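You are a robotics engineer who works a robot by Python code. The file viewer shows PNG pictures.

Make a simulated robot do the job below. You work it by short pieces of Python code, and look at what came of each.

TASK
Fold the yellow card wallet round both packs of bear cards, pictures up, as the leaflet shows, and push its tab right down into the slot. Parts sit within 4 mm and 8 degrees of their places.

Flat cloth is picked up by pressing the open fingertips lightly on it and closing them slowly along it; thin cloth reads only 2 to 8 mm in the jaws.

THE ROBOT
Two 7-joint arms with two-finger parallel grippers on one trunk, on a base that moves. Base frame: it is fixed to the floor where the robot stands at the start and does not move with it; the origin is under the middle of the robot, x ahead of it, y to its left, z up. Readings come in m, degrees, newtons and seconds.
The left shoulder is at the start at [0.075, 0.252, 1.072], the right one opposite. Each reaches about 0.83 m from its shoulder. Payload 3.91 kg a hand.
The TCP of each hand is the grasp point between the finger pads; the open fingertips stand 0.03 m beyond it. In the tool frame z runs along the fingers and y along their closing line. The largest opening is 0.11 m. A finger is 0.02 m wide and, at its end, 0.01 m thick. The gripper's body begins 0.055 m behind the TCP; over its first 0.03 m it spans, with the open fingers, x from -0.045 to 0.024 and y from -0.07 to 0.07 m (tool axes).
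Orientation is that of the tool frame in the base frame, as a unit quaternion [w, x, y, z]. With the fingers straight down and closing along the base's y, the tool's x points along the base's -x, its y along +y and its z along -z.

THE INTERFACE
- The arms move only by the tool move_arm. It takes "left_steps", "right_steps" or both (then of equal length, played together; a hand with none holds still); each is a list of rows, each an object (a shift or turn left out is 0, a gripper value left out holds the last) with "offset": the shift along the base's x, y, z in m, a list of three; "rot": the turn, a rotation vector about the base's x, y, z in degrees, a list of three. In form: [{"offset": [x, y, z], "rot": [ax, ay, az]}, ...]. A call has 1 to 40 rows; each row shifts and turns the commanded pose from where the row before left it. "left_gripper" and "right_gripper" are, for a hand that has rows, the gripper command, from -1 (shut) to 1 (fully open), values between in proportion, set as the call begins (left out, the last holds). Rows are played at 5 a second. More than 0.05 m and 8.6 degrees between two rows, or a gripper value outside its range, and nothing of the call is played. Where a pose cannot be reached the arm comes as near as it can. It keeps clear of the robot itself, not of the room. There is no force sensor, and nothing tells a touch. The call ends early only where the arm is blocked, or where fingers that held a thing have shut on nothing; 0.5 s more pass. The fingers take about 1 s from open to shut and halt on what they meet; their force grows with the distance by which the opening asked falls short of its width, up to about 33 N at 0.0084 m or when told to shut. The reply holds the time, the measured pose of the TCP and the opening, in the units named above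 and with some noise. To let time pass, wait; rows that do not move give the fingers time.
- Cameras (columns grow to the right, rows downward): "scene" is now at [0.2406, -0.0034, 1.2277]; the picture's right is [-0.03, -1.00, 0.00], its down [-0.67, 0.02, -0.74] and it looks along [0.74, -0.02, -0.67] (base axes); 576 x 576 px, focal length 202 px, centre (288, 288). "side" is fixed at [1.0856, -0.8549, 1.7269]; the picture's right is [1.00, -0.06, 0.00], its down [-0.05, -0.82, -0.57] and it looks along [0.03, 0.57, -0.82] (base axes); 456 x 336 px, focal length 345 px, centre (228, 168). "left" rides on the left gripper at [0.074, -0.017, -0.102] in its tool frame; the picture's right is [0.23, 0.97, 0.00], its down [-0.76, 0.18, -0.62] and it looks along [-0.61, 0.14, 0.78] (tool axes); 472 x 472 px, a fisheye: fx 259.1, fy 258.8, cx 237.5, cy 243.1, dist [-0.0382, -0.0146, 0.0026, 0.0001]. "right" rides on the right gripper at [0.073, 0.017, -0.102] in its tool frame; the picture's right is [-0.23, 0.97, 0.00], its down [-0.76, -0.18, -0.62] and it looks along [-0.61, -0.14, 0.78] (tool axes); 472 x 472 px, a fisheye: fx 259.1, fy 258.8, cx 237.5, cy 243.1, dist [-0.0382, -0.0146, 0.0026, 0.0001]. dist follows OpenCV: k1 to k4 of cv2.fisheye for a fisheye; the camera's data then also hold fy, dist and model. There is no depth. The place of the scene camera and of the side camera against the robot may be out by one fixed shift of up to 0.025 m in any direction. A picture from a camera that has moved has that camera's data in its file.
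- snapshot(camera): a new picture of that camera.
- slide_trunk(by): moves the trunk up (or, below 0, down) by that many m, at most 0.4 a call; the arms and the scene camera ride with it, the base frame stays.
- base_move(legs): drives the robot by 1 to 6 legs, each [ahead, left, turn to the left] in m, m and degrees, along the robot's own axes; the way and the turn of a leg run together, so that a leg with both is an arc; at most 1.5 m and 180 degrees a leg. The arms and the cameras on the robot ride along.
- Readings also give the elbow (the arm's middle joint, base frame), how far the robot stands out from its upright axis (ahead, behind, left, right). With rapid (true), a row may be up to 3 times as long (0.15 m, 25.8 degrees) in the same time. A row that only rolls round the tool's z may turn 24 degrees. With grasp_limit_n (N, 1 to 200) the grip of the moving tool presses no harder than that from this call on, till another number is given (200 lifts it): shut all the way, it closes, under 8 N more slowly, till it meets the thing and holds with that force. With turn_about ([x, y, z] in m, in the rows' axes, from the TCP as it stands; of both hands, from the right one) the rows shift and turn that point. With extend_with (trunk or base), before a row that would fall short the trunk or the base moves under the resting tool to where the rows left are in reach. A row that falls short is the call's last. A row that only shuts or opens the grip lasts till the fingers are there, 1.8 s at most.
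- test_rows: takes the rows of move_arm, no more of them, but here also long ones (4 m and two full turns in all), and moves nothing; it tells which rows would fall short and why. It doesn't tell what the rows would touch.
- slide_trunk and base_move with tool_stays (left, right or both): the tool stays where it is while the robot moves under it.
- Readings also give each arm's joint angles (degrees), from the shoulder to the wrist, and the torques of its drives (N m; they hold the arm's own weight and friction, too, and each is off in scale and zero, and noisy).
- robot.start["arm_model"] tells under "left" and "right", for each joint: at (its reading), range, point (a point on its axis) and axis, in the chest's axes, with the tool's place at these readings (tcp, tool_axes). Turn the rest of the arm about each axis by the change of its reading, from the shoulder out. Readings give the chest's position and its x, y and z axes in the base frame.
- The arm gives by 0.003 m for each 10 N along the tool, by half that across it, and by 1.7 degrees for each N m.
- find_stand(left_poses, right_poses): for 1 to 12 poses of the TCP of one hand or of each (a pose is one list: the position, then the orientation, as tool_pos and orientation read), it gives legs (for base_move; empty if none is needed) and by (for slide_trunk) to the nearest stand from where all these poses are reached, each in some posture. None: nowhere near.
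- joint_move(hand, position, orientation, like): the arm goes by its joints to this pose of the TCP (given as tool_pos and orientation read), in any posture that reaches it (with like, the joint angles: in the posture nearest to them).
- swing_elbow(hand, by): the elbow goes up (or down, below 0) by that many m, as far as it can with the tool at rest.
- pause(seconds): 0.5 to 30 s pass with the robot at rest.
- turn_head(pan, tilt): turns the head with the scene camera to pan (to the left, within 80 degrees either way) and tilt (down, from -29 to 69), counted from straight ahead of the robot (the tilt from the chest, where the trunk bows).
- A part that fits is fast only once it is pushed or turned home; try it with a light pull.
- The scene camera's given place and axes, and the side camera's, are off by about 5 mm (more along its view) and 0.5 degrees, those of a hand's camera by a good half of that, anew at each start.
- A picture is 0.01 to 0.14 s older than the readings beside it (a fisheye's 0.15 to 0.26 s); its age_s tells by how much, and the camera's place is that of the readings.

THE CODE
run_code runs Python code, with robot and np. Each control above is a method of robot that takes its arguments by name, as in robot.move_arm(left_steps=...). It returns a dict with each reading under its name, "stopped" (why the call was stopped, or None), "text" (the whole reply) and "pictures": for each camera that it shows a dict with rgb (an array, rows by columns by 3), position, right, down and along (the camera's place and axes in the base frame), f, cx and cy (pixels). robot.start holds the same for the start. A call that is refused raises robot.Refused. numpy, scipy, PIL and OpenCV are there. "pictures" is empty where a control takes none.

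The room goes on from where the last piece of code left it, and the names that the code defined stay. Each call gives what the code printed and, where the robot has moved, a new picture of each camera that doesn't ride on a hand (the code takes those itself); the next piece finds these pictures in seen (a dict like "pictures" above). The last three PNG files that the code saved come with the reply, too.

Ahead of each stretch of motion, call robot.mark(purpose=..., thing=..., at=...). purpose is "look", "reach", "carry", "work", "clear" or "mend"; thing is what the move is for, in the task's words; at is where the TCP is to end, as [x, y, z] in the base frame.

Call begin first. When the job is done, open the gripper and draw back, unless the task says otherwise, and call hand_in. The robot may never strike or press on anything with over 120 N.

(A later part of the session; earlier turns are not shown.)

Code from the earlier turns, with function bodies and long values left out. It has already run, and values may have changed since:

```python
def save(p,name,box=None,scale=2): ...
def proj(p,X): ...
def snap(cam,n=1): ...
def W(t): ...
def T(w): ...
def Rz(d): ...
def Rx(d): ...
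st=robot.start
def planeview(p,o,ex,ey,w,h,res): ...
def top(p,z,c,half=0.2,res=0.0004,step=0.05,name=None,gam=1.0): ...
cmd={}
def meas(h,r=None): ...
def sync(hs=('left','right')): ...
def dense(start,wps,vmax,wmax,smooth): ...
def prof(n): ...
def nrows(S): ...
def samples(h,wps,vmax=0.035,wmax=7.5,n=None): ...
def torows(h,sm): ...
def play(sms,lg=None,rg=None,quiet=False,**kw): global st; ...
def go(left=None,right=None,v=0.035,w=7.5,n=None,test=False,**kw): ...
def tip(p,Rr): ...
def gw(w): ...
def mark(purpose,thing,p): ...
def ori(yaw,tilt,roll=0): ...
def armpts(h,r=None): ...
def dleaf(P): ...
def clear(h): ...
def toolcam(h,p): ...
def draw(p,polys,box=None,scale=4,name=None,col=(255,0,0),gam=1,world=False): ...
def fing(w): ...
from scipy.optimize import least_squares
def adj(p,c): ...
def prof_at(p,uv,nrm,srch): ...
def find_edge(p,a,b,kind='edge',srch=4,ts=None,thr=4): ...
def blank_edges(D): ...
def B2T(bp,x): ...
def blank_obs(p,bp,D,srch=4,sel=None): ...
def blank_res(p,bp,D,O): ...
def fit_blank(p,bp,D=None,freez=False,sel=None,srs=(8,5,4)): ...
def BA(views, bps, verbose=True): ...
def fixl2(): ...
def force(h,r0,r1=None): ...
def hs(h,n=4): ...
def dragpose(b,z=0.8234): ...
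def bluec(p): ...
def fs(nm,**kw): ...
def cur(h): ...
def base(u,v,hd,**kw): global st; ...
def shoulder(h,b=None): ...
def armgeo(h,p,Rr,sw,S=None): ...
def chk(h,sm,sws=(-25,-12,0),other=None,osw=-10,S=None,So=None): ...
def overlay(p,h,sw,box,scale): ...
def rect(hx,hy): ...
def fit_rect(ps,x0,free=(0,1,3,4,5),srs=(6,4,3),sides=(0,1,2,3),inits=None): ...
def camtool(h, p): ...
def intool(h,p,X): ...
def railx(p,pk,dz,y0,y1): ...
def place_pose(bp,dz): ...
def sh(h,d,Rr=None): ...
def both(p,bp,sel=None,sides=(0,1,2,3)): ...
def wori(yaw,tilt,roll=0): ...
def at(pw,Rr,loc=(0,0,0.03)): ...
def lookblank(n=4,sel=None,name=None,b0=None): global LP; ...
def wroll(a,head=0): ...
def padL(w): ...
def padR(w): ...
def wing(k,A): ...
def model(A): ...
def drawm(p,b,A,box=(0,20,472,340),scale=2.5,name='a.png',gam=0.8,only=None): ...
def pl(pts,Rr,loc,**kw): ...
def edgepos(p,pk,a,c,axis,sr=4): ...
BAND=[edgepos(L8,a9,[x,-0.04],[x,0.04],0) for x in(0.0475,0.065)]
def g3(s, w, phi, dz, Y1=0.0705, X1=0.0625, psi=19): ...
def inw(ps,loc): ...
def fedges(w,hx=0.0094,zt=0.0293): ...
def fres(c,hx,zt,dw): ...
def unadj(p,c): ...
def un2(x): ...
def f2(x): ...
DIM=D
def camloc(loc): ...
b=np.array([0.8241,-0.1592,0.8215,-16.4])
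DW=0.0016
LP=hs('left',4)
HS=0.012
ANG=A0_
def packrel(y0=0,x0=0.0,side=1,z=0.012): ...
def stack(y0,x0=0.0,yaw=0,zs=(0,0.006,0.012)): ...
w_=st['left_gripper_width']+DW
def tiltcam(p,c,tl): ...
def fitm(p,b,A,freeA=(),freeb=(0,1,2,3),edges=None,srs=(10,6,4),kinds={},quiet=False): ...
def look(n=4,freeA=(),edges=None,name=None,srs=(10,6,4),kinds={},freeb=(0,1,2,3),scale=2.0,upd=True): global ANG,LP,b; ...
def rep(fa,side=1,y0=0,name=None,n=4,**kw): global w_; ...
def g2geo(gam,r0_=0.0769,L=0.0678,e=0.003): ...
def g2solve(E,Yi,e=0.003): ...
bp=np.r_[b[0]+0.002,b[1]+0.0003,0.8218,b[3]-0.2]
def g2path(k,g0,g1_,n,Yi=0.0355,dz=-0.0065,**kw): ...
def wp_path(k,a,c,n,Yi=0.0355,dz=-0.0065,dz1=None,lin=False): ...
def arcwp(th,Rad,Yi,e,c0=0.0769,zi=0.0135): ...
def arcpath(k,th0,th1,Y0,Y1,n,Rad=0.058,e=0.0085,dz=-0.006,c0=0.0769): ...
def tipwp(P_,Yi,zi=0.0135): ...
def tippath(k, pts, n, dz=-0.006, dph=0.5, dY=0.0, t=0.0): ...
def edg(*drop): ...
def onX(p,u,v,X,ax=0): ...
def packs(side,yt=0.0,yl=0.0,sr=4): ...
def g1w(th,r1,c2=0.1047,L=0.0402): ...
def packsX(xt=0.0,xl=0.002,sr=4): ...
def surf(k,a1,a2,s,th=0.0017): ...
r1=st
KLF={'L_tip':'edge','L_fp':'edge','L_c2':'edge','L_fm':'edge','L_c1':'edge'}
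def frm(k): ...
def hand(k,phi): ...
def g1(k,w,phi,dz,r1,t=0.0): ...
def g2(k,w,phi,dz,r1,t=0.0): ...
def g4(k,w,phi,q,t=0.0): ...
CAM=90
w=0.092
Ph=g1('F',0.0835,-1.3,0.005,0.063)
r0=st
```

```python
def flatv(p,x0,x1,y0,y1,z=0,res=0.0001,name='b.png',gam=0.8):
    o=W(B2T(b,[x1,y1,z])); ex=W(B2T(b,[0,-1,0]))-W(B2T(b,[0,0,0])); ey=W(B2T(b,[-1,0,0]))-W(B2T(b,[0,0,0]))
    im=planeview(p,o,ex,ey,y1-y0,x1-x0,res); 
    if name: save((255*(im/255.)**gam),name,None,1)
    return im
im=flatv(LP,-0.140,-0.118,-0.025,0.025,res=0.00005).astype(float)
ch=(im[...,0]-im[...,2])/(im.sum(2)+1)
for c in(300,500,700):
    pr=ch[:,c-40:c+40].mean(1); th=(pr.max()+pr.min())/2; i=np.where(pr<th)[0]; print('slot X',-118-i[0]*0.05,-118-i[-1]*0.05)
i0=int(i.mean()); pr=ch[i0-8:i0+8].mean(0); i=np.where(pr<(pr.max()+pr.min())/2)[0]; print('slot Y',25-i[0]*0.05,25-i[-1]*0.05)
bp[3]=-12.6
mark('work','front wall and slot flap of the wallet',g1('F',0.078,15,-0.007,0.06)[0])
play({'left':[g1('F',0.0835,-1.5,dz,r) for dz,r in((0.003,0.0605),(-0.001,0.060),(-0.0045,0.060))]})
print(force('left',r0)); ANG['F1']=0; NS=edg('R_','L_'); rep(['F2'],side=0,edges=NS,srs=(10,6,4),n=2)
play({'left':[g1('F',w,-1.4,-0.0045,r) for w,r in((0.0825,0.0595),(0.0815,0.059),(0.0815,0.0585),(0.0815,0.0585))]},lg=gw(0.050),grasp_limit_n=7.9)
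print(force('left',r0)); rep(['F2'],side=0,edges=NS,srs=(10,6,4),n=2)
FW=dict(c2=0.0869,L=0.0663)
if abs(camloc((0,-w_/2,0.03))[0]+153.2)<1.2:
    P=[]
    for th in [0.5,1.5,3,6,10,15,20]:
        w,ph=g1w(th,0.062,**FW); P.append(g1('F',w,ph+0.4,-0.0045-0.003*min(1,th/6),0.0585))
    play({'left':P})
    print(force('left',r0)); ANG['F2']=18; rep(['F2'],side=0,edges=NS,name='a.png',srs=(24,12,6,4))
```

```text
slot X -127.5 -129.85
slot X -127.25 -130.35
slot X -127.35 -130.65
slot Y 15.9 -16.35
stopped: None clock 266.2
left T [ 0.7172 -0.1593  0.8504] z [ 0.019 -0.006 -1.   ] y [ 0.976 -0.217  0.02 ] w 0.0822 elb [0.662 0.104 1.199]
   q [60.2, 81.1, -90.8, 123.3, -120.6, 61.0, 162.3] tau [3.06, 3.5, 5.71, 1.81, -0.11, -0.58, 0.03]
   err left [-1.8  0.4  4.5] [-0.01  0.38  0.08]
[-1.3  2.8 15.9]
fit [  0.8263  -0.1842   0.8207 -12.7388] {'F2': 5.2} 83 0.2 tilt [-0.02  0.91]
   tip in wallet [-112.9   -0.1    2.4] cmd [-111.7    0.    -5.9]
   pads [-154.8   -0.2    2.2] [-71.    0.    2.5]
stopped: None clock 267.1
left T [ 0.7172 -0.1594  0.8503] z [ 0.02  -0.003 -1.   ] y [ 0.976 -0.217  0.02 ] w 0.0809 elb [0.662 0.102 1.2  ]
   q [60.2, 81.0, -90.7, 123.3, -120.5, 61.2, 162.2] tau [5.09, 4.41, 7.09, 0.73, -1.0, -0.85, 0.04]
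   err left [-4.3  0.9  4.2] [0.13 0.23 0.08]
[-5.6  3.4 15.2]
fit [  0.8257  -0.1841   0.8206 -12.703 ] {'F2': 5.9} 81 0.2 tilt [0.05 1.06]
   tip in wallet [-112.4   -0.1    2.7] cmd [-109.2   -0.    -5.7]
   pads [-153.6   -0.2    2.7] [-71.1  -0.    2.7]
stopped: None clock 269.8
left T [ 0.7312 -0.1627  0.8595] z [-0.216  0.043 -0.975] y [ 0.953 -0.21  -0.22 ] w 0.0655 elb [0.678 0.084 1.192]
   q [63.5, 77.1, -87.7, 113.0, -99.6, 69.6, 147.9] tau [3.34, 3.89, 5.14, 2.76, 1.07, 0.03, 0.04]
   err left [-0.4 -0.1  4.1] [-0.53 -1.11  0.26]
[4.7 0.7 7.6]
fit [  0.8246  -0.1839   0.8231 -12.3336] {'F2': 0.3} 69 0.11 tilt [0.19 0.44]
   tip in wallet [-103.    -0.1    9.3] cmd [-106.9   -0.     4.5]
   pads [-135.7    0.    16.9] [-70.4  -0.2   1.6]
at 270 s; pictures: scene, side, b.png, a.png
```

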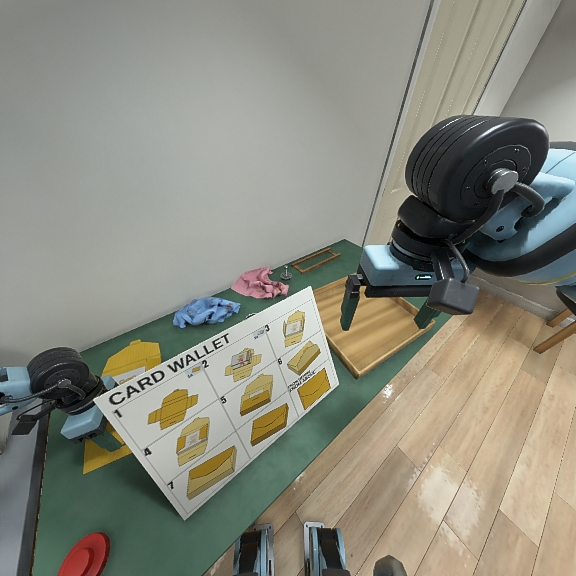

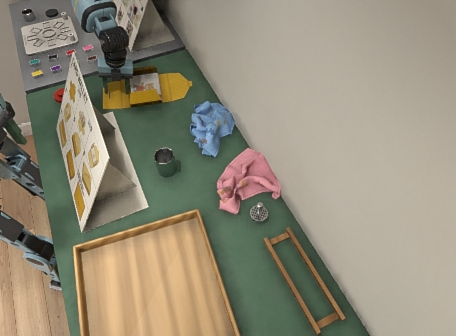

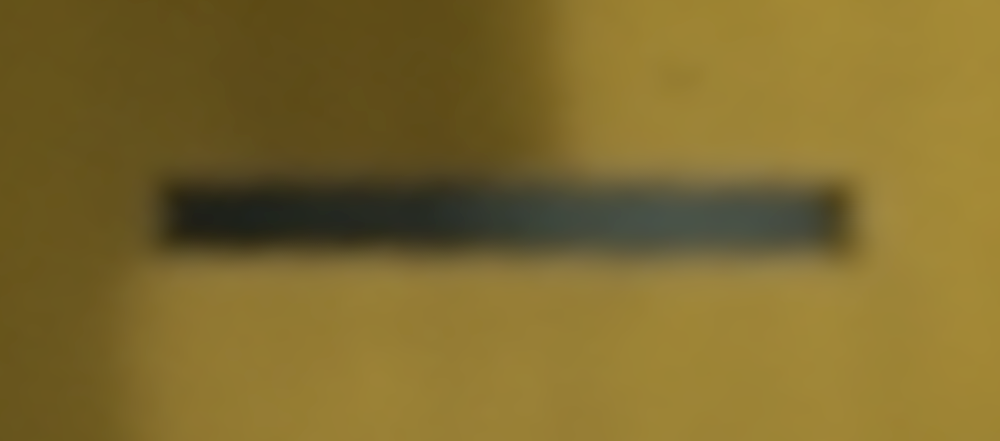

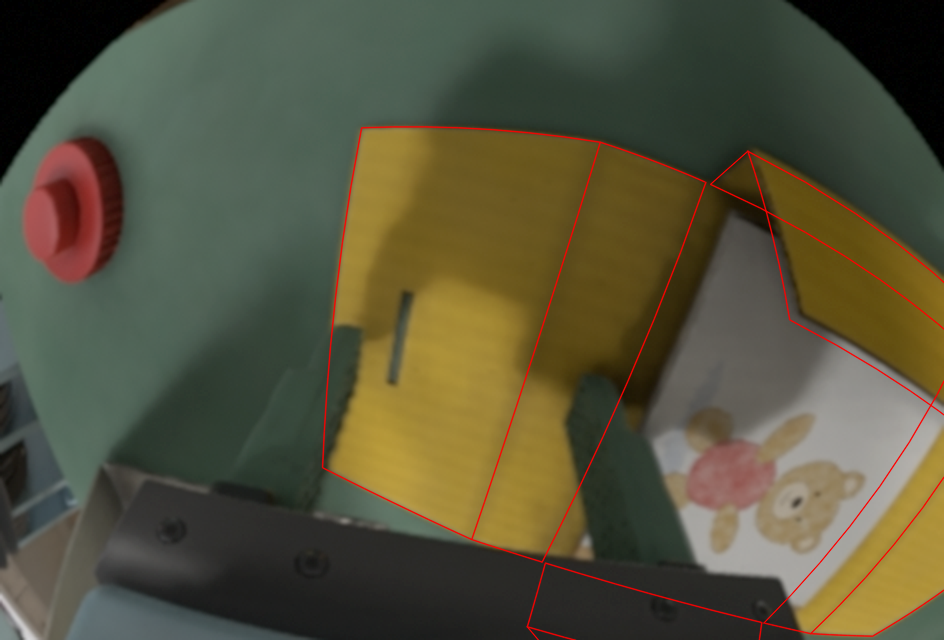

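```python
Ph=g2('F',0.1115,-7,0.005,0.049)
mark('mend','front wall and slot flap of the wallet',Ph[0])
play({'left':[g1('F',0.06,ph,dz,r) for ph,dz,r in((12,0.0,0.066),(9,0.010,0.068),(5,0.021,0.068))]},quiet=True)
go(left=[g2('F',0.1115,-2,0.012,0.050),Ph],n=5,lg=1,grasp_limit_n=200)
r0=st; ANG['F2']=0; b[:2]+=(Rz(b[3])@[-0.003,0,0])[:2]
rep([],side=0,edges=NS,name='a.png',srs=(20,12,6,4)); packsX(0.001,0.002); packs(1,0,0)
```

```text
stopped: None clock 272.6
left T [ 0.7207 -0.1604  0.8609] z [ 0.119 -0.027 -0.993] y [ 0.97  -0.211  0.122] w 0.1099 elb [0.657 0.105 1.202]
   q [58.6, 82.9, -89.4, 127.3, -128.4, 60.7, 167.7] tau [4.87, 5.34, 8.16, 3.16, -0.15, -0.08, 0.09]
   err left [-2.7  0.4 -0.9] [-0.08  0.03  0.34]
fit [  0.8177  -0.1822   0.821  -12.2297] {} 101 0.18 tilt [-0.04  1.61]
   tip in wallet [-96.3   1.1  13.2] cmd [-104.3    0.    10.2]
   pads [-151.8    1.2    8. ] [-40.8   1.   18.4]
   top X near [3.5, 3.5, -0.8] far [4.0, 4.5, 4.9] lower far foot [-2.3, -0.6, nan]
   top Y [np.float64(-2.1), nan] lower Y [np.float64(-2.2), nan]
at 273 s; pictures: scene, side, a.png
```

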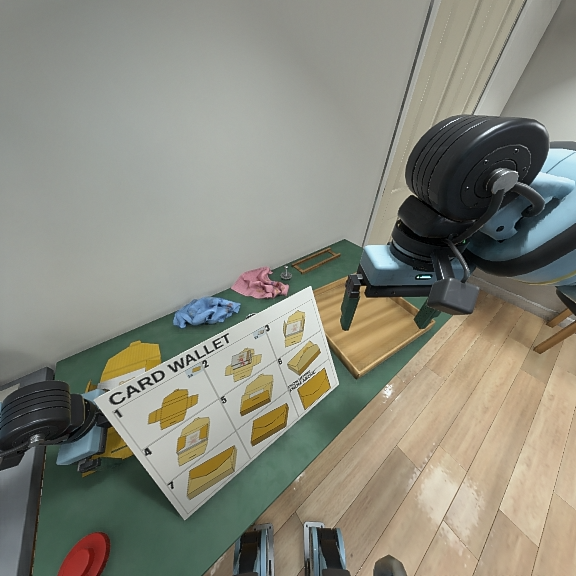

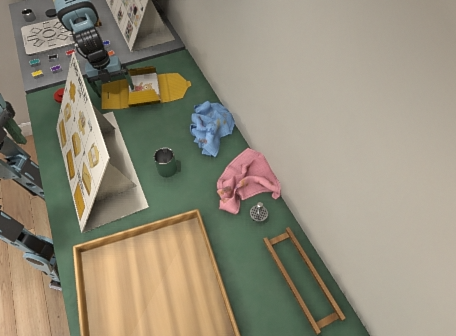

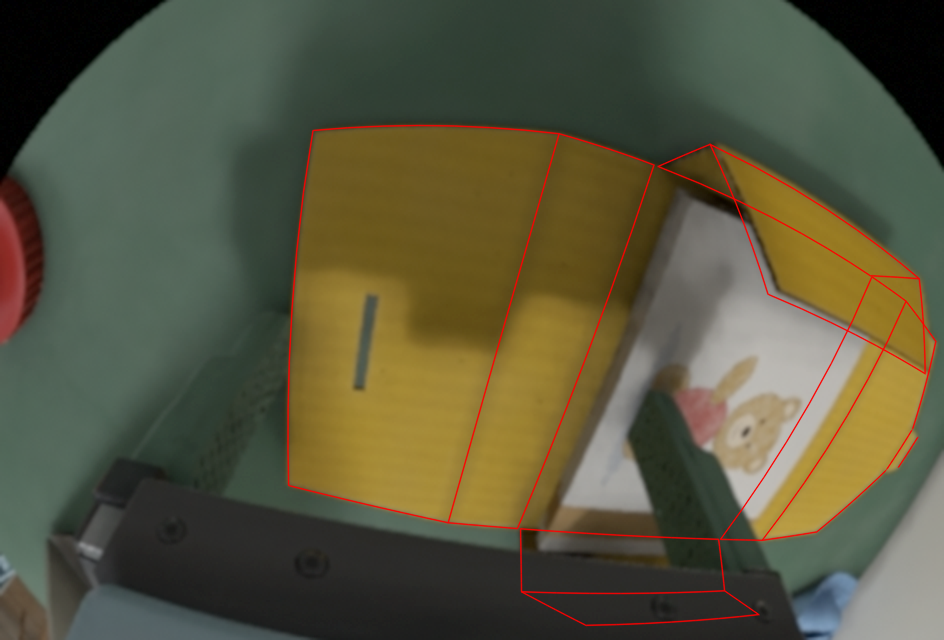

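```python
def shiftbp(dx,dy=0): bp[:3]+=Rz(bp[3])@[dx,dy,0]
shiftbp(-0.008,-0.001)
FE=edg('R_','L_','B_')
mark('work','front wall and slot flap of the wallet',g2('F',0.104,3,-0.008,0.043)[0])
play({'left':[g2('F',0.1115,ph,dz,Y) for ph,dz,Y in((-7.2,0.004,0.0455),(-7.5,0.0,0.0455),(-7.6,-0.0035,0.045))]})
print(force('left',r0)); rep([],side=0,edges=FE,srs=(8,6,4),n=2)
if camloc((0,-w_/2,0.03))[0]<-153.6:
    play({'left':[g2('F',w,-7.4,-0.0035,Y) for w,Y in((0.111,0.0448),(0.110,0.0445),(0.109,0.0445),(0.108,0.0445),(0.108,0.0445))]},lg=gw(0.075),grasp_limit_n=5.5)
    print(force('left',r0)); rep([],side=0,edges=FE,srs=(8,6,4),n=2)
    if abs(camloc((0,-w_/2,0.03))[0]+153.2)<1.0:
        P=[]
        for ph in [-6.8,-5.8,-4.4,-2.7,-0.8,1.2,3.2]:
            t=(ph+7.4)/10.6; P.append(g2('F',0.108-0.004*t*t,ph,-0.0035-0.004*min(1,3*t),0.044))
        play({'left':P})
        print(force('left',r0)); ANG['F2']=12; rep(['F2'],side=0,edges=FE,name='a.png',srs=(24,12,6,4))
```

```text
stopped: None clock 273.5
left T [ 0.7164 -0.1608  0.8588] z [ 0.125 -0.031 -0.992] y [ 0.969 -0.212  0.129] w 0.1098 elb [0.658 0.106 1.204]
   q [57.7, 82.7, -89.7, 127.5, -130.0, 60.2, 168.8] tau [2.56, 4.55, 4.47, 1.46, 0.02, -0.16, 0.02]
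   err left [-2.7 -0.   6.1] [-0.14  0.25  0.26]
[-0.7  0.4 13.2]
fit [  0.8189  -0.1821   0.8215 -12.4276] {} 61 0.18 tilt [0.72 0.39]
   tip in wallet [-99.9  -1.    8.1] cmd [-100.3   -0.     1.1]
   pads [-155.2   -1.     1.3] [-44.6  -1.   15. ]
stopped: None clock 274.6
left T [ 0.7161 -0.1608  0.8587] z [ 0.13  -0.033 -0.991] y [ 0.967 -0.216  0.134] w 0.1028 elb [0.658 0.106 1.204]
   q [57.7, 82.7, -89.6, 127.6, -130.4, 60.2, 169.0] tau [3.94, 5.31, 6.77, 1.09, -0.99, -0.44, 0.11]
   err left [-5.2  0.5  5.6] [-0.26 -0.26  0.01]
[-4.8  1.6 10.7]
fit [  0.8188  -0.1823   0.8213 -12.4216] {} 55 0.15 tilt [0.58 0.35]
   tip in wallet [-101.2   -1.     7.6] cmd [-98.1   0.    1.5]
   pads [-153.    -0.9    0.9] [-49.4  -1.2  14.3]
stopped: None clock 277.4
left T [ 0.7291 -0.1633  0.8673] z [-0.027 -0.001 -1.   ] y [ 0.976 -0.214 -0.026] w 0.0767 elb [0.663 0.098 1.203]
   q [60.8, 80.9, -86.8, 121.5, -113.6, 64.2, 157.5] tau [1.36, 4.2, 3.27, 1.79, 1.08, 0.17, -0.02]
   err left [ 0.3 -0.3  7.6] [-0.73 -1.59  0.25]
[ 4.4 -0.9 12. ]
fit [  0.8206  -0.1821   0.8206 -11.89  ] {'F2': 0.6} 42 0.1 tilt [ 1.6  -0.18]
   tip in wallet [-95.6  -1.4  15.9] cmd [-95.9   0.    8. ]
   pads [-134.7   -1.1   16.6] [-56.5  -1.7  15.2]
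at 277 s; pictures: scene, side, a.png
```

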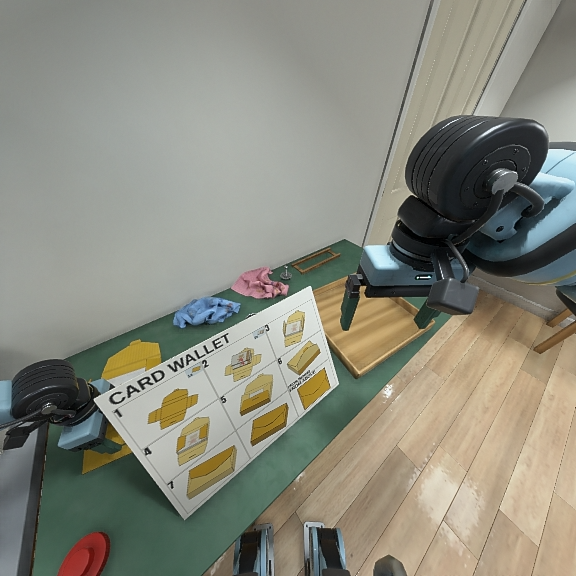

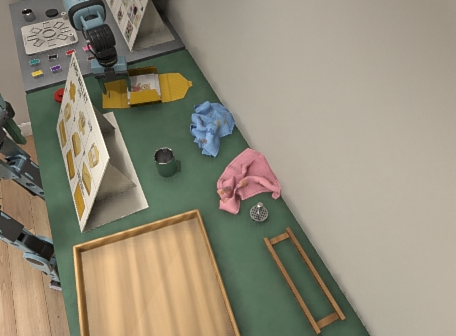

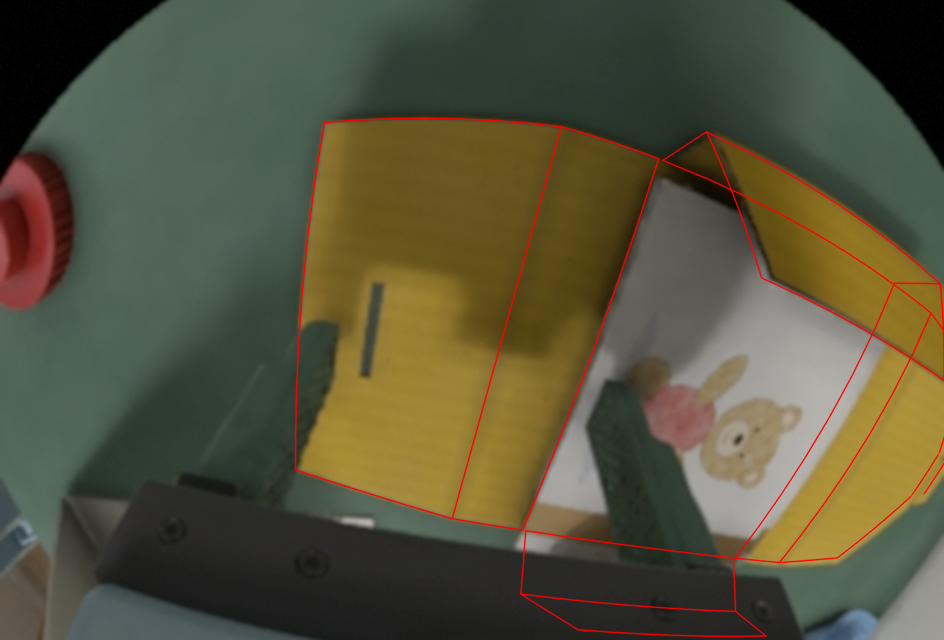

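```python
st['left_gripper_width']=0.0748; ANG['F2']=0
rep([],side=0,edges=FE,srs=(8,6,4))
def fitpack(x0=0,y0=0,edges=None,name=None,z=0.012,sr=5):
    # top pack: front edge and band edges
    o={}
    o['front']=[round(1000*(edgepos(LP,b,[x0-0.0525,y,z],[x0-0.0525,y+0.025,z],0,sr)+0.0525),1) for y in(-0.04,-0.005,0.03)]
    o['back']=[round(1000*(edgepos(LP,b,[x0+0.0525,y,z],[x0+0.0525,y+0.025,z],0,sr)-0.0525),1) for y in(-0.04,-0.005,0.025)]
    o['band']=[round(1000*(edgepos(LP,b,[-0.045,y0-x,z],[0.045,y0-x,z],1,sr)+x),1) for x in BAND]
    print('   top pack',{k:[float(x) for x in v] for k,v in o.items()}); return o
o=fitpack(-0.008,0.0)
draw(LP,stack(0.0,-0.008,zs=(0.012,))+[B2T(b,np.array(model(ANG)[n])) for n in('F_c1','B_c1','L_c1','R_c1')],(230,70,472,310),4,'a.png',gam=0.7)
```

```text
fit [  0.8205  -0.1822   0.8198 -11.9305] {} 42 0.11 tilt [ 1.82 -0.53]
   tip in wallet [-95.5  -1.4  16. ] cmd [-95.9   0.    8. ]
   pads [-133.7   -1.1   16.5] [-57.3  -1.6  15.6]
   top pack {'front': [-7.1, -6.4, -7.7], 'back': [-1.8, -2.4, -2.7], 'band': [-3.9, -3.0]}
at 277 s; pictures: a.png
```

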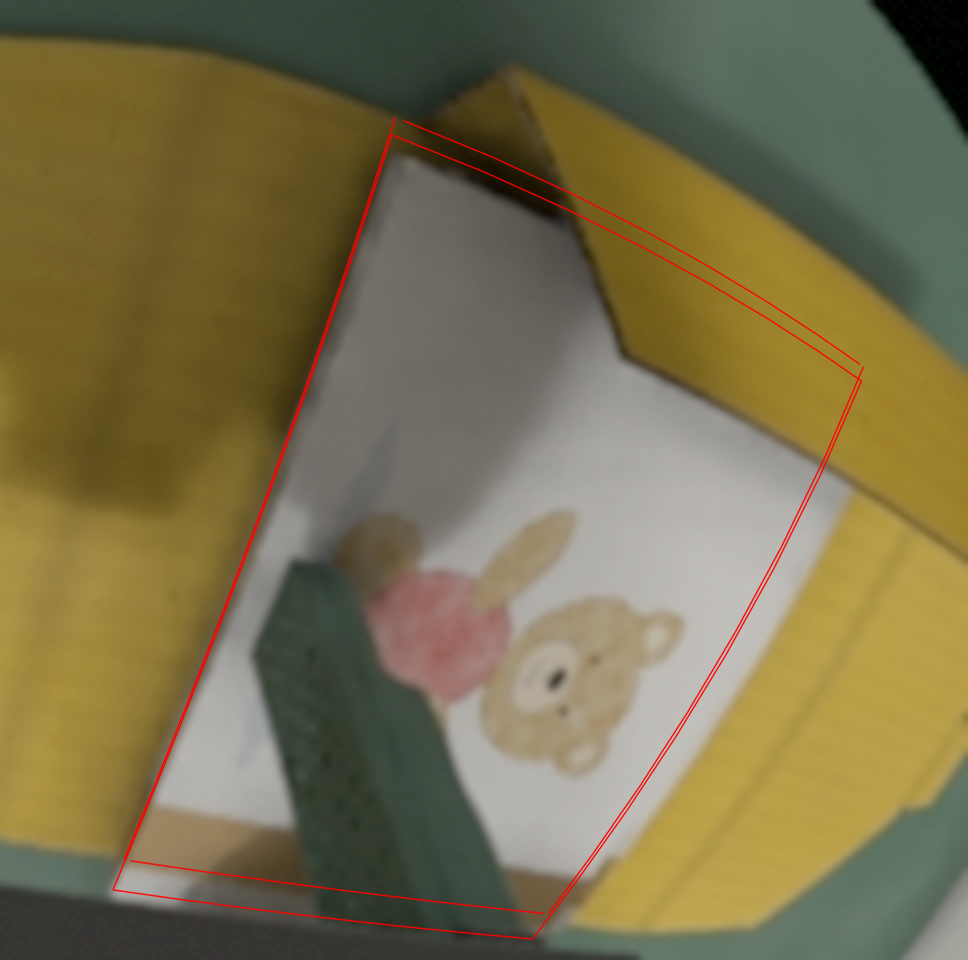

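```python
PKP=dict(px=-0.007,py=0.0,pa=0.0)
def panels(A):
    M=model(A); P={}
    for k in 'LRFB':
        P[k+'w']=np.array([M[k+'_c1'][0],M[k+'_c1'][1],M[k+'_c2'][1],M[k+'_c2'][0]])
        if k=='B': P['Bf']=np.array([M['B_c2'][0],M['B_c2'][1],M['B_fp'][1],M['B_gp'][1],M['B_gm'][1],M['B_fm'][1]])
        else: P[k+'f']=np.array([M[k+'_c2'][0],M[k+'_c2'][1],M[k+'_tip'][1],M[k+'_tip'][0]])
    P['pk']=np.array([[0.0525,0.074,0.012],[-0.0525,0.074,0.012],[-0.0525,-0.074,0.012],[0.0525,-0.074,0.012]])+[A.get('px',0),A.get('py',0),0]
    return P
def model2(A):
    M=model(A); R_=Rz(A.get('pa',0)); f=lambda x,y: R_@[x,y,0.012]+[A.get('px',0),A.get('py',0),0]
    M.update(P_f=(f(-.0525,-.07),f(-.0525,.07)),P_b=(f(.0525,-.07),f(.0525,.07)),P_l=(f(-.05,.074),f(.05,.074)),P_r=(f(-.05,-.074),f(.05,-.074)))
    for i,x in enumerate(BAND): M['P_d%d'%i]=(f(-.05,-x),f(.05,-x))
    c=np.mean(M['F_c2'],0); e=(np.mean(M['F_tip'],0)-c)/DIM['ff']; s=c+e*DIM['slot']; M['F_slot']=(s-[0,.015,0],s+[0,.015,0])
    return M
def hidden(p,b,A,Xw,PN,w):
    o=(T(p['position'])-b[:3])@Rz(b[3]); d=o-Xw; L=np.linalg.norm(d); d=d/L
    for n,Q in PN.items():
        nr=np.cross(Q[1]-Q[0],Q[2]-Q[1]); nr/=np.linalg.norm(nr); den=d@nr
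        if abs(den)<1e-6: continue
        t=(Q[0]-Xw)@nr/den
        if t<0.003 or t>L: continue
        X=Xw+t*d; E=np.roll(Q,-1,0)-Q
        if (np.cross(E,X-Q)@nr/np.linalg.norm(E,axis=1)).min()>-0.002: return True
    if p.get('model')=='fisheye':
        ot,Rt=camtool('left',p); S=(B2T(b,Xw+d*np.linspace(0,L-0.03,60)[:,None])-ot)@Rt
        if ((np.abs(S[:,0])<0.013)&(np.abs(np.abs(S[:,1])-w/2-0.008)<0.011)&(S[:,2]<0.034)).any(): return True
        if ((S[:,2]<-0.052)&(S[:,0]<0.027)&(np.abs(S[:,1])<0.075)&(S[:,0]>-0.05)).any(): return True
    return False
def fit2(p,b,A,freeA=(),use=None,srs=(10,6,4),w=None,z0=0.8222,tw=1.0,zw=0.6,freeb=(0,1,2,3),quiet=False,thr=3):
    w=st['left_gripper_width']+DW if w is None else w
    b=np.array(b,float); A=dict(A); freeb=list(freeb); freeA=list(freeA); tl=np.zeros(2); p['f32']=p['rgb'].astype(np.float32); c=b.copy()
    for sr in srs:
        O=[]; q=tiltcam(p,c,tl); PN=panels(A)
        for n,(e0,e1) in model2(A).items():
            if use is not None and not use(n): continue
            ts=[t for t in np.linspace(0.1,0.9,int(np.clip(np.linalg.norm(e1-e0)/0.008,3,14))) if not hidden(q,b,A,e0+t*(e1-e0),PN,w)]
            if not ts: continue
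            kind='edge'
            if n=='F_slot' or (n[2]=='c' and abs(A[n[0]+n[3]])<15): kind='line'
            for t,uv,nr in find_edge(q,W(B2T(b,e0)),W(B2T(b,e1)),kind,max(sr,6) if n=='F_slot' else sr,ts=ts,thr=thr): O.append((n,t,uv,nr))
        UV=np.array([o[2] for o in O]);NR=np.array([o[3] for o in O])
        def un(x):
            bb=b.copy(); bb[freeb]=x[2:2+len(freeb)]; AA=dict(A); AA.update(zip(freeA,x[2+len(freeb):])); return bb,AA
        def f(x):
            bb,AA=un(x); M=model2(AA); X=np.array([M[n][0]+t*(M[n][1]-M[n][0]) for n,t,_,_ in O])
            return np.r_[((proj(tiltcam(p,c,x[:2]),W(B2T(bb,X)))-UV)*NR).sum(1),np.repeat(x[:2]*0.25*tw,16),np.repeat((bb[2]-z0)*250*zw,16)]
        s=least_squares(f,np.r_[tl,b[freeb],[A[k] for k in freeA]],loss='cauchy',f_scale=sr/6,x_scale=np.r_[.5,.5,np.array([.001,.001,.001,.5])[freeb],[0.001 if k in('px','py') else 2. for k in freeA]]); b,A=un(s.x); tl=s.x[:2]
    if not quiet: print('fit',b,{k:round(float(A[k]*(1000 if k in('px','py') else 1)),1) for k in freeA},len(O),round(float(np.median(np.abs(s.fun[:len(O)]))),2),'tilt',tl.round(2))
    global RES; RES={}
    for o_,r_ in zip(O,s.fun): RES.setdefault(o_[0],[]).append(r_)
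    return b,A,tiltcam(p,c,tl)
def look2(freeA=(),name=None,n=3,box=(0,20,472,340),scale=2,**kw):
    global LP,b,ANG,w_
    w_=st['left_gripper_width']+DW
    b,ANG,LP=fit2(hs('left',n),b,ANG,freeA,**kw)
    print('   pads',camloc((0,-w_/2,0.03)),camloc((0,w_/2,0.03)),'mid',camloc((0,0,0.03)),'cmd',inw(cmd['left'],(0,0,0.03)))
    if name: draw(LP,[B2T(b,np.array(v)) for n_,v in model2(ANG).items()],box,scale,name,gam=0.75)
ANG.update(PKP); ANG.update(L1=63,L2=70,R1=64,R2=61); b[:]=[0.8195,-0.1822,0.8222,-12.4]
look2(['px','py','pa','L1','L2','F2'],name='a.png',n=6); print({k:(len(v),round(float(np.median(v)),2)) for k,v in RES.items()})
```

```text
fit [  0.821   -0.1831   0.8226 -12.5323] {'px': -7.6, 'py': -2.0, 'pa': -0.1, 'L1': 61.1, 'L2': 72.7, 'F2': 2.6} 111 0.2 tilt [0.22 0.4 ]
   pads [-134.1   -1.3   16.4] [-57.8  -1.1  14. ] mid [-95.9  -1.2  15.2] cmd [-95.9   0.    8. ]
{'L_c1': (2, 0.19), 'L_c2': (12, -0.04), 'L_wp': (3, 0.48), 'L_fp': (5, 0.54), 'L_tip': (9, 0.08), 'F_c2': (7, -0.17), 'F_fp': (2, 0.09), 'F_wm': (3, -0.45), 'F_fm': (8, 0.25), 'F_tip': (6, 0.04), 'B_c2': (13, 0.12), 'B_gm': (7, -0.22), 'B_c3': (1, 0.66), 'B_tip': (1, 0.12), 'P_f': (11, 0.07), 'P_b': (13, -3.0), 'P_l': (2, -0.16), 'P_d0': (3, 0.2), 'F_slot': (3, -1.02)}
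at 277 s; pictures: a.png
```

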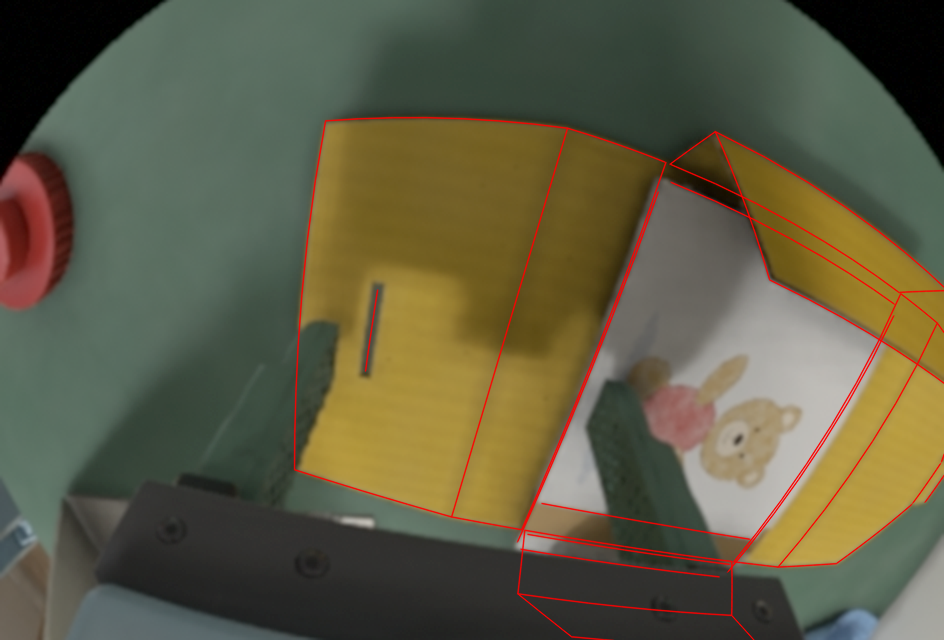

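```python
draw(LP,[],(130,60,350,200),5,'a.png',gam=0.6)
p=snap('side',8); save(p,'b.png',(85,55,205,125),8)
```

```text
at 277 s; pictures: a.png, b.png
```

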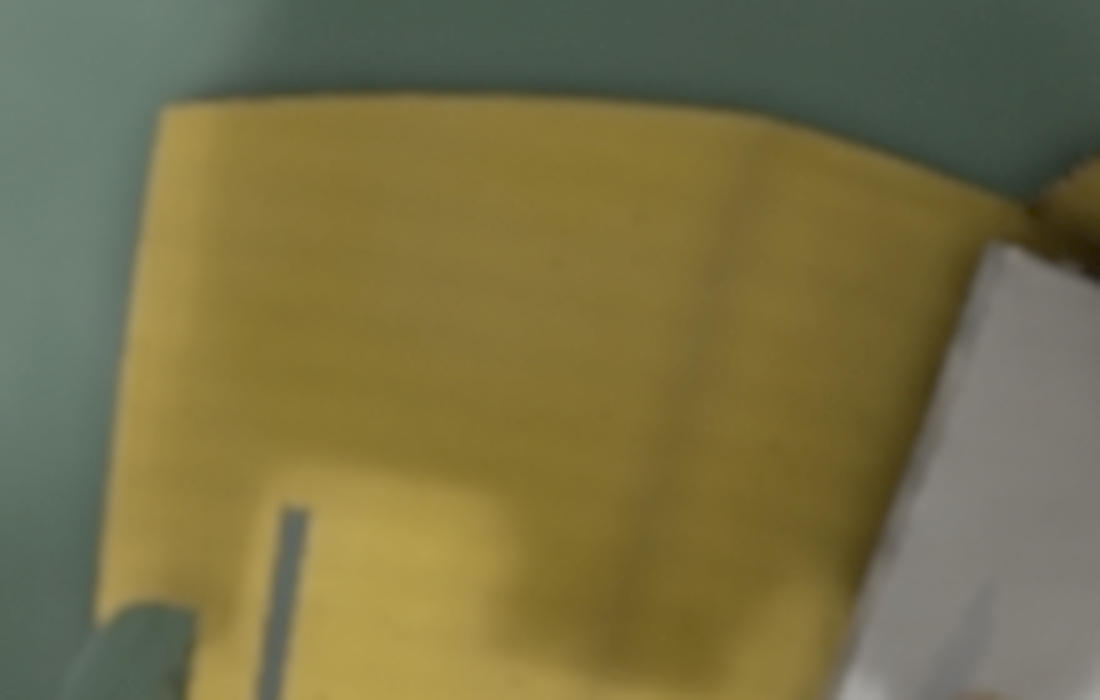

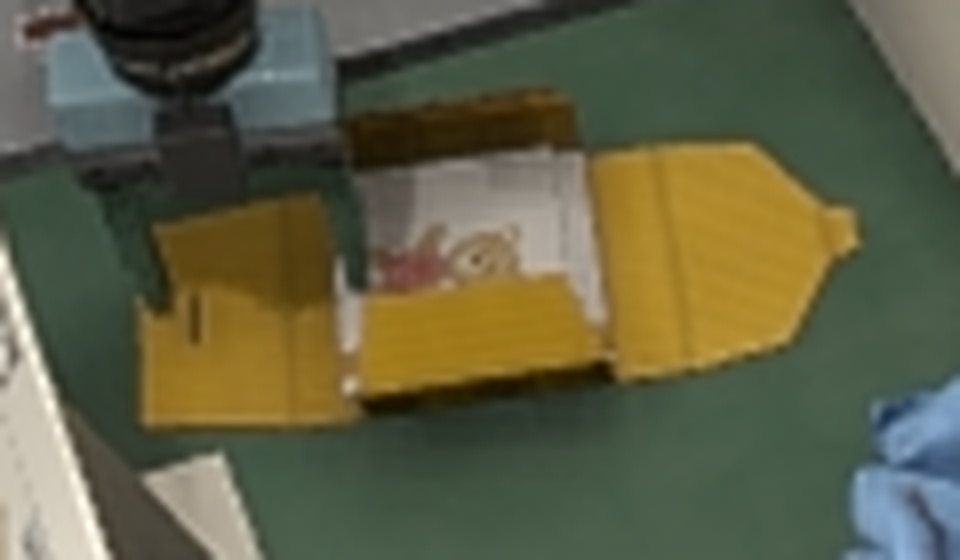

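```python
TT=0.003
mark('mend','top pack of bear cards and front flap',g2('F',0.1115,-7,-0.004,0.045)[0])
play({'left':[g2('F',w,ph,dz,Y,TT) for w,ph,dz,Y in((0.1115,2,-0.006,0.044),(0.1115,-1,-0.006,0.0445),(0.1115,-4,-0.006,0.045),(0.1115,-6.3,-0.0055,0.045),(0.1115,-7.0,-0.005,0.045))]},lg=1,grasp_limit_n=15)
ANG['px']=0.004
print(force('left',r0)); NP=edg('P_b'); look2(['px','py','F2'],use=NP,name='b.png')
gap=-153.2-camloc((0,-w_/2,0.03))[0]; print('gap',gap)
if gap>0.3:
    mark('work','front wall and slot flap of the wallet',g2('F',0.083,19,-0.008,0.045)[0])
    P=[g2('F',w,-6.8,-0.0055,Y,TT) for w,Y in((0.1105,0.0445),(0.109,0.0445),(0.108,0.044))]
    for th in (4,8,13,19,24,28,31.5,34.5,37.5,40,42.5,45):
        E=np.array([0.0869+0.0663*np.cos(np.radians(th)),0.0663*np.sin(np.radians(th))]); w,ph=g2solve(E,0.0465,e=0.004); P.append(g2('F',w,ph+0.7,-0.0085,0.0435,TT))
    print(w,ph)
    play({'left':P},lg=gw(w-0.004),grasp_limit_n=5.5)
    print(force('left',r0)); ANG['F2']=42; ANG['px']=0; look2(['F1','F2','px'],use=NP,name='a.png',srs=(24,12,6,4))
```

```text
stopped: None clock 278.6
left T [ 0.7195 -0.1592  0.8593] z [ 0.126 -0.033 -0.992] y [ 0.967 -0.218  0.13 ] w 0.1094 elb [0.651 0.107 1.206]
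   q [56.8, 83.1, -88.6, 127.3, -129.8, 59.7, 167.9] tau [0.61, 4.59, 2.13, 2.04, 0.78, 0.71, -0.05]
   err left [-0.4 -1.3  7.5] [-0.35 -0.4  -0.16]
[ 3.5 -3.1 13.3]
fit [  0.8234  -0.1835   0.823  -12.8303] {'px': -0.3, 'py': 0.1, 'F2': 0.8} 119 0.18 tilt [-0.13  0.26]
   pads [-158.9    0.9   -0.3] [-48.8   1.2  13.5] mid [-103.9    1.1    6.6] cmd [-100.3    3.     0.2]
gap 5.700000000000017
0.0928280779915432 17.585974698890997
stopped: None clock 281.8
left T [ 0.741  -0.1648  0.8797] z [-0.284  0.065 -0.957] y [ 0.933 -0.212 -0.292] w 0.0887 elb [0.682 0.077 1.198]
   q [67.2, 75.8, -88.0, 109.0, -92.7, 75.2, 143.4] tau [3.89, 3.39, 5.52, -0.64, -1.94, -1.68, 0.14]
   err left [-4.2 -1.3  8.2] [-0.3  -1.29 -0.23]
[-6.5  2.1 17.7]
fit [  0.8266  -0.1844   0.8218 -12.8369] {'F1': 10.2, 'F2': 29.6, 'px': -6.0} 89 0.12 tilt [-0.15 -0.16]
   pads [-140.1    1.1   43.1] [-53.7   1.   16.8] mid [-96.9   1.   30. ] cmd [-87.6   3.   21.2]
at 282 s; pictures: scene, side, b.png, a.png
```

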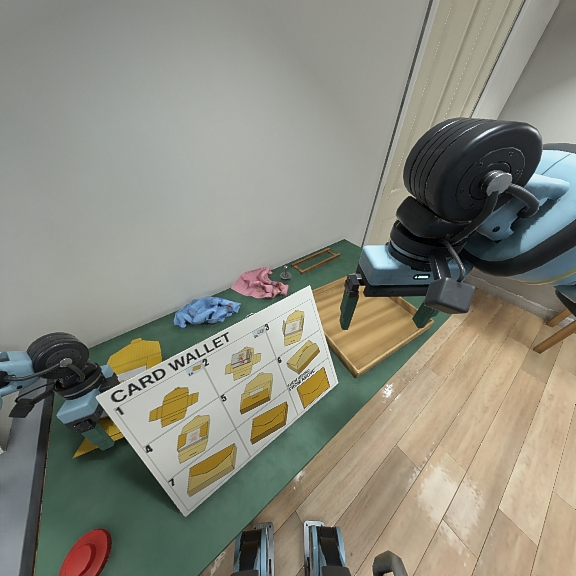

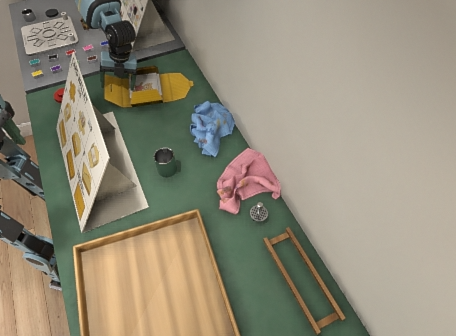

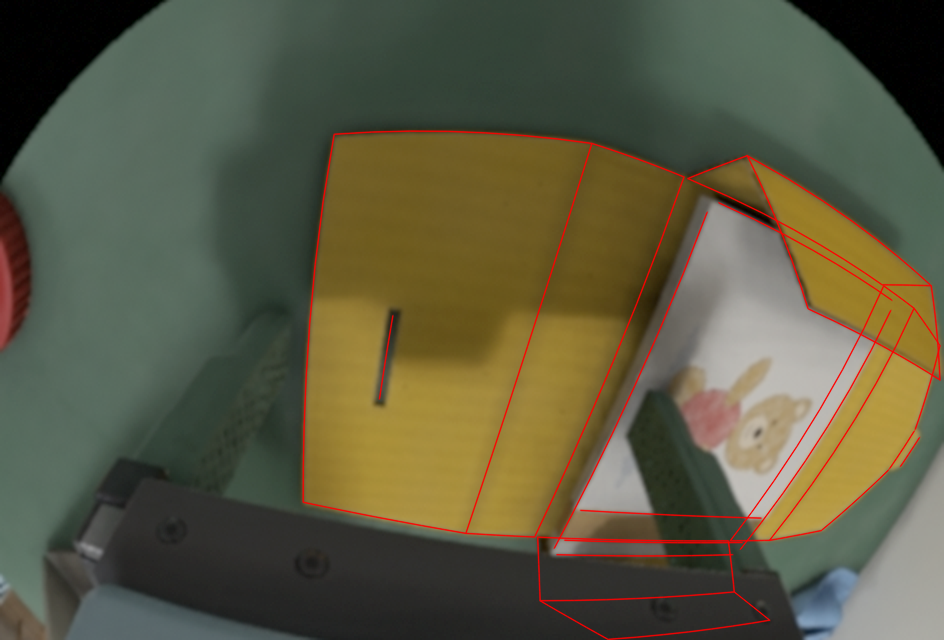

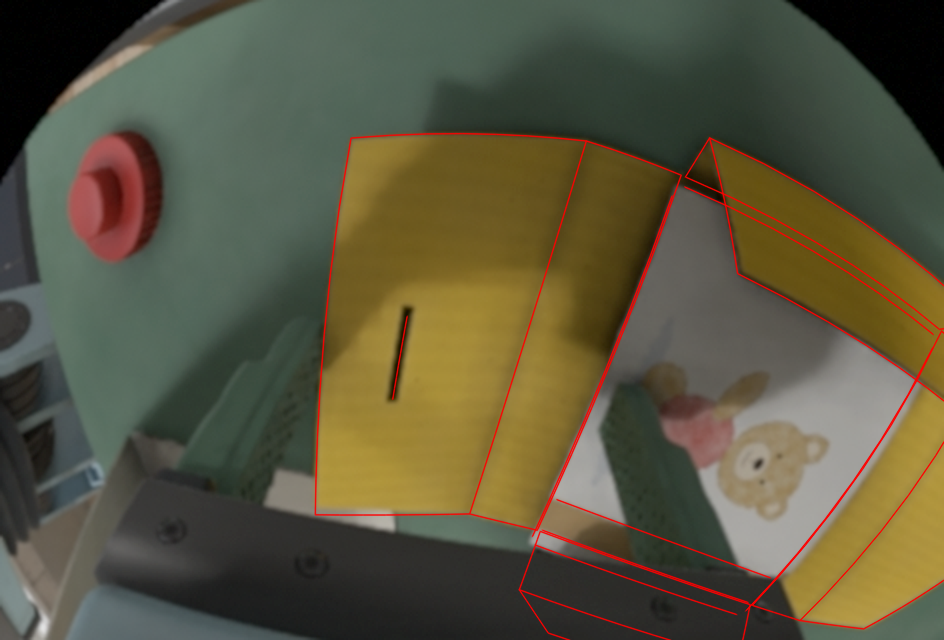

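```python
shiftbp(0.0051,0)
P=[]
for t in np.arange(1,11)/10:
    E=surf('F',10-8*min(1,2*t),30+36*t**0.8,0.0663,0.001); w,ph=g2solve(E,0.0537,e=0.005); P.append(g2('F',w,ph+0.5,-0.0085,0.050,TT)); print(round(w,4),round(ph,1),end=' | ')
mark('work','front wall and slot flap of the wallet',P[-1][0])
play({'left':P},lg=gw(w-0.003),grasp_limit_n=7.9)
print(force('left',r0)); ANG.update(F1=5,F2=62); look2(['F1','F2','px'],use=NP,name='a.png',srs=(24,12,6,4))
```

```text
0.088 19.8 | 0.0866 20.9 | 0.0853 21.8 | 0.084 22.6 | 0.0828 23.2 | 0.081 25.3 | 0.0792 27.3 | 0.0774 29.3 | 0.0756 31.3 | 0.0738 33.3 | stopped: None clock 284.2
left T [ 0.7598 -0.1671  0.8834] z [-0.542  0.117 -0.832] y [ 0.811 -0.186 -0.554] w 0.0709 elb [0.704 0.035 1.175]
   q [68.4, 67.3, -86.9, 91.1, -78.5, 89.1, 132.3] tau [7.67, 3.09, 6.68, -0.28, -2.1, -2.35, 0.03]
   err left [-4.2  0.6  7.1] [-0.37 -0.05 -0.08]
[-9.3  2.7 10.9]
fit [  0.839   -0.1864   0.8216 -12.3905] {'F1': 0.6, 'F2': 57.3, 'px': -19.6} 68 0.41 tilt [1.68 0.13]
   pads [-129.1   -0.8   56.8] [-68.7  -0.1  16.8] mid [-98.9  -0.4  36.8] cmd [-80.6   3.   29.6]
at 284 s; pictures: scene, side, a.png
```

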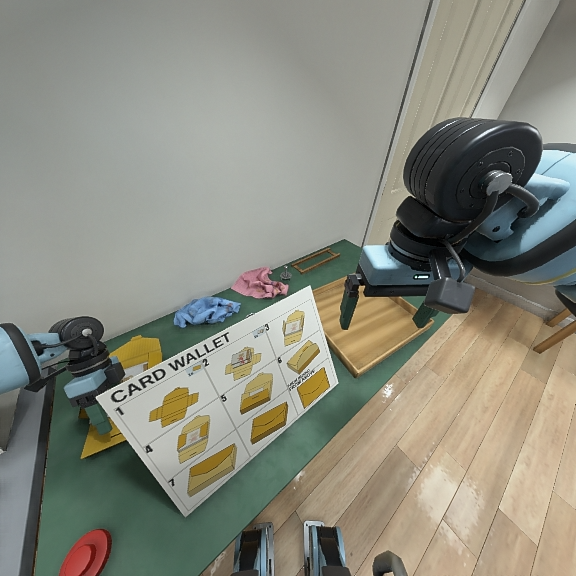

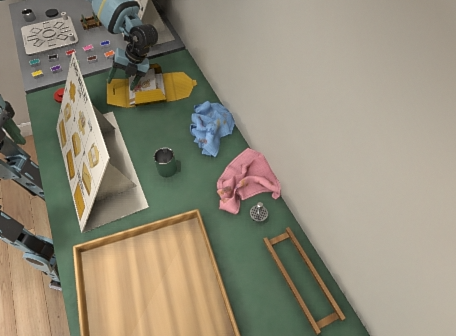

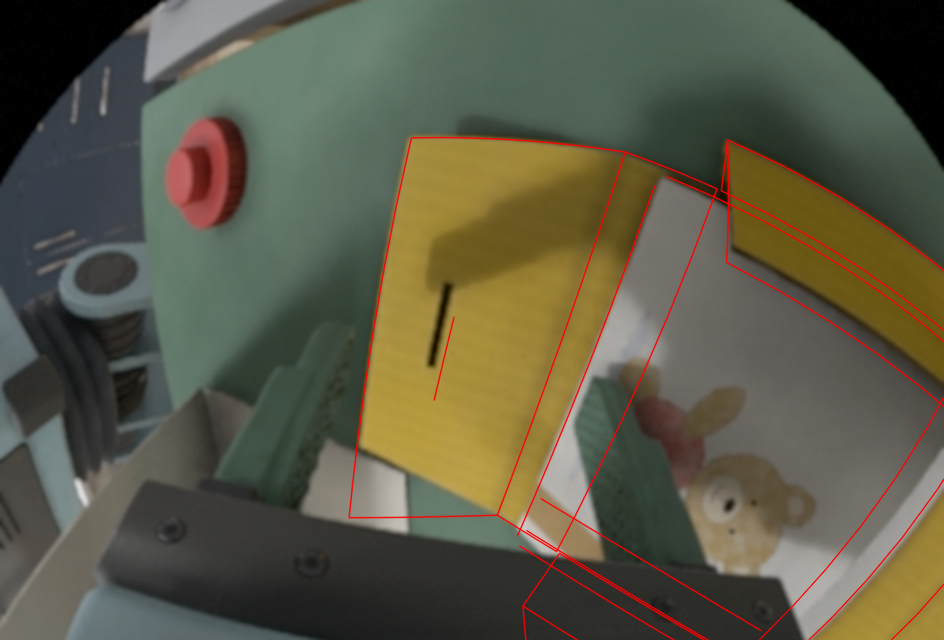

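```python
for a in (10,20,30):
    A=dict(ANG); A.update(F1=1,F2=a)
    bb,AA,_=fit2(hs('left',3),np.array([0.839,-0.1864,0.8222,-12.7]),A,['F1','F2','px','py'],use=NP,srs=(16,10,6,4))
    if a==20: b,ANG=bb,AA
look2(['F1','F2','px','py'],use=NP,name='a.png',srs=(8,6,4))
```

```text
fit [  0.8367  -0.1861   0.8194 -12.5923] {'F1': -7.7, 'F2': 29.9, 'px': -18.3, 'py': 0.8} 86 0.53 tilt [5.97 0.25]
fit [  0.8368  -0.1861   0.8194 -12.5572] {'F1': -7.7, 'F2': 30.1, 'px': -18.4, 'py': 0.8} 87 0.5 tilt [5.93 0.29]
fit [  0.8368  -0.1861   0.8193 -12.5815] {'F1': -7.6, 'F2': 29.9, 'px': -18.4, 'py': 0.7} 86 0.49 tilt [5.93 0.25]
fit [  0.8387  -0.1861   0.8215 -11.7265] {'F1': -0.9, 'F2': 23.0, 'px': -19.0, 'py': -0.2} 83 0.34 tilt [1.43 0.19]
   pads [-128.7    0.7   57.1] [-68.3   0.5  17.1] mid [-98.5   0.6  37.1] cmd [-80.6   3.   29.6]
at 284 s; pictures: a.png
```

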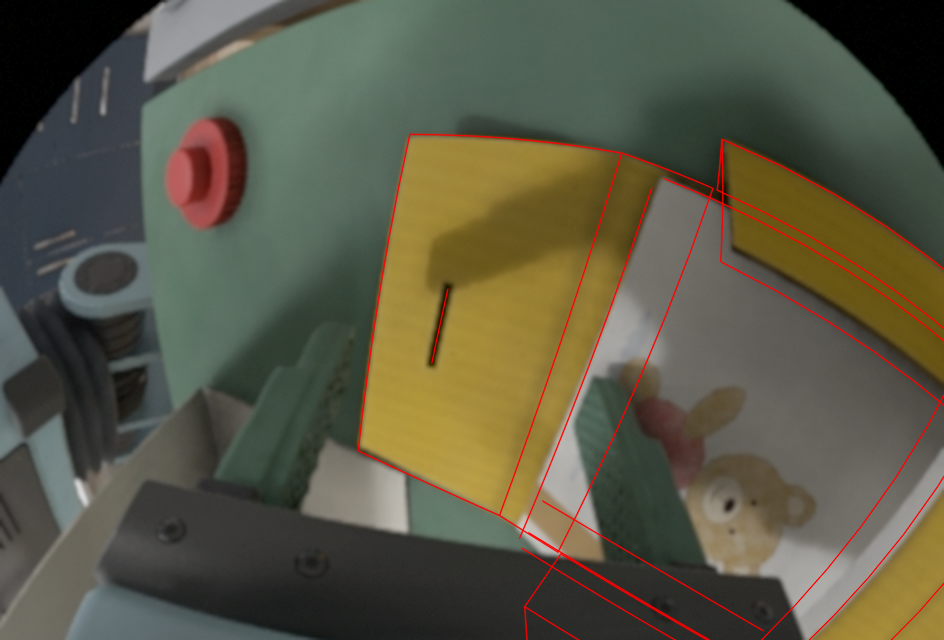

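```python
shiftbp(0.0135,0)
print(inw(cmd['left'],(0,0.036,0.03)))
mark('mend','top pack of bear cards',g1('F',0.09,0,0.004,0.056)[0])
play({'left':[g2('F',0.0725,ph,dz,Y,TT) for ph,dz,Y in((33,-0.004,0.066),(31,0.002,0.068),(26,0.011,0.070))]},quiet=True)
go(left=[g1('F',0.09,12,0.028,0.072),g1('F',0.09,0,0.018,0.077)],n=5,lg=gw(0.0885),grasp_limit_n=200)
r0=st; b[3]=-12.6; ANG['F1']=0
look2(['F2','px','py','pa'],use=NP,name='a.png',srs=(12,8,5,4))
```

```text
[-64.2   3.    9.5]
stopped: None clock 288.1
left T [ 0.7075 -0.1583  0.87  ] z [-0.004 -0.005 -1.   ] y [ 0.976 -0.217 -0.003] w 0.0882 elb [0.656 0.106 1.21 ]
   q [61.1, 82.8, -89.9, 126.1, -117.7, 63.4, 161.7] tau [5.23, 5.39, 8.04, 3.35, -0.07, -0.06, 0.1]
   err left [-2.6  0.5  0.2] [-0.26  0.25  0.08]
fit [  0.837   -0.187    0.8224 -12.5881] {'F2': 24.0, 'px': -18.9, 'py': 1.0, 'pa': -1.6} 101 0.22 tilt [-0.54  0.23]
   pads [-177.8   -1.    18.3] [-88.   -0.9  17.4] mid [-132.9   -0.9   17.9] cmd [-132.    0.   18.]
at 288 s; pictures: scene, side, a.png
```

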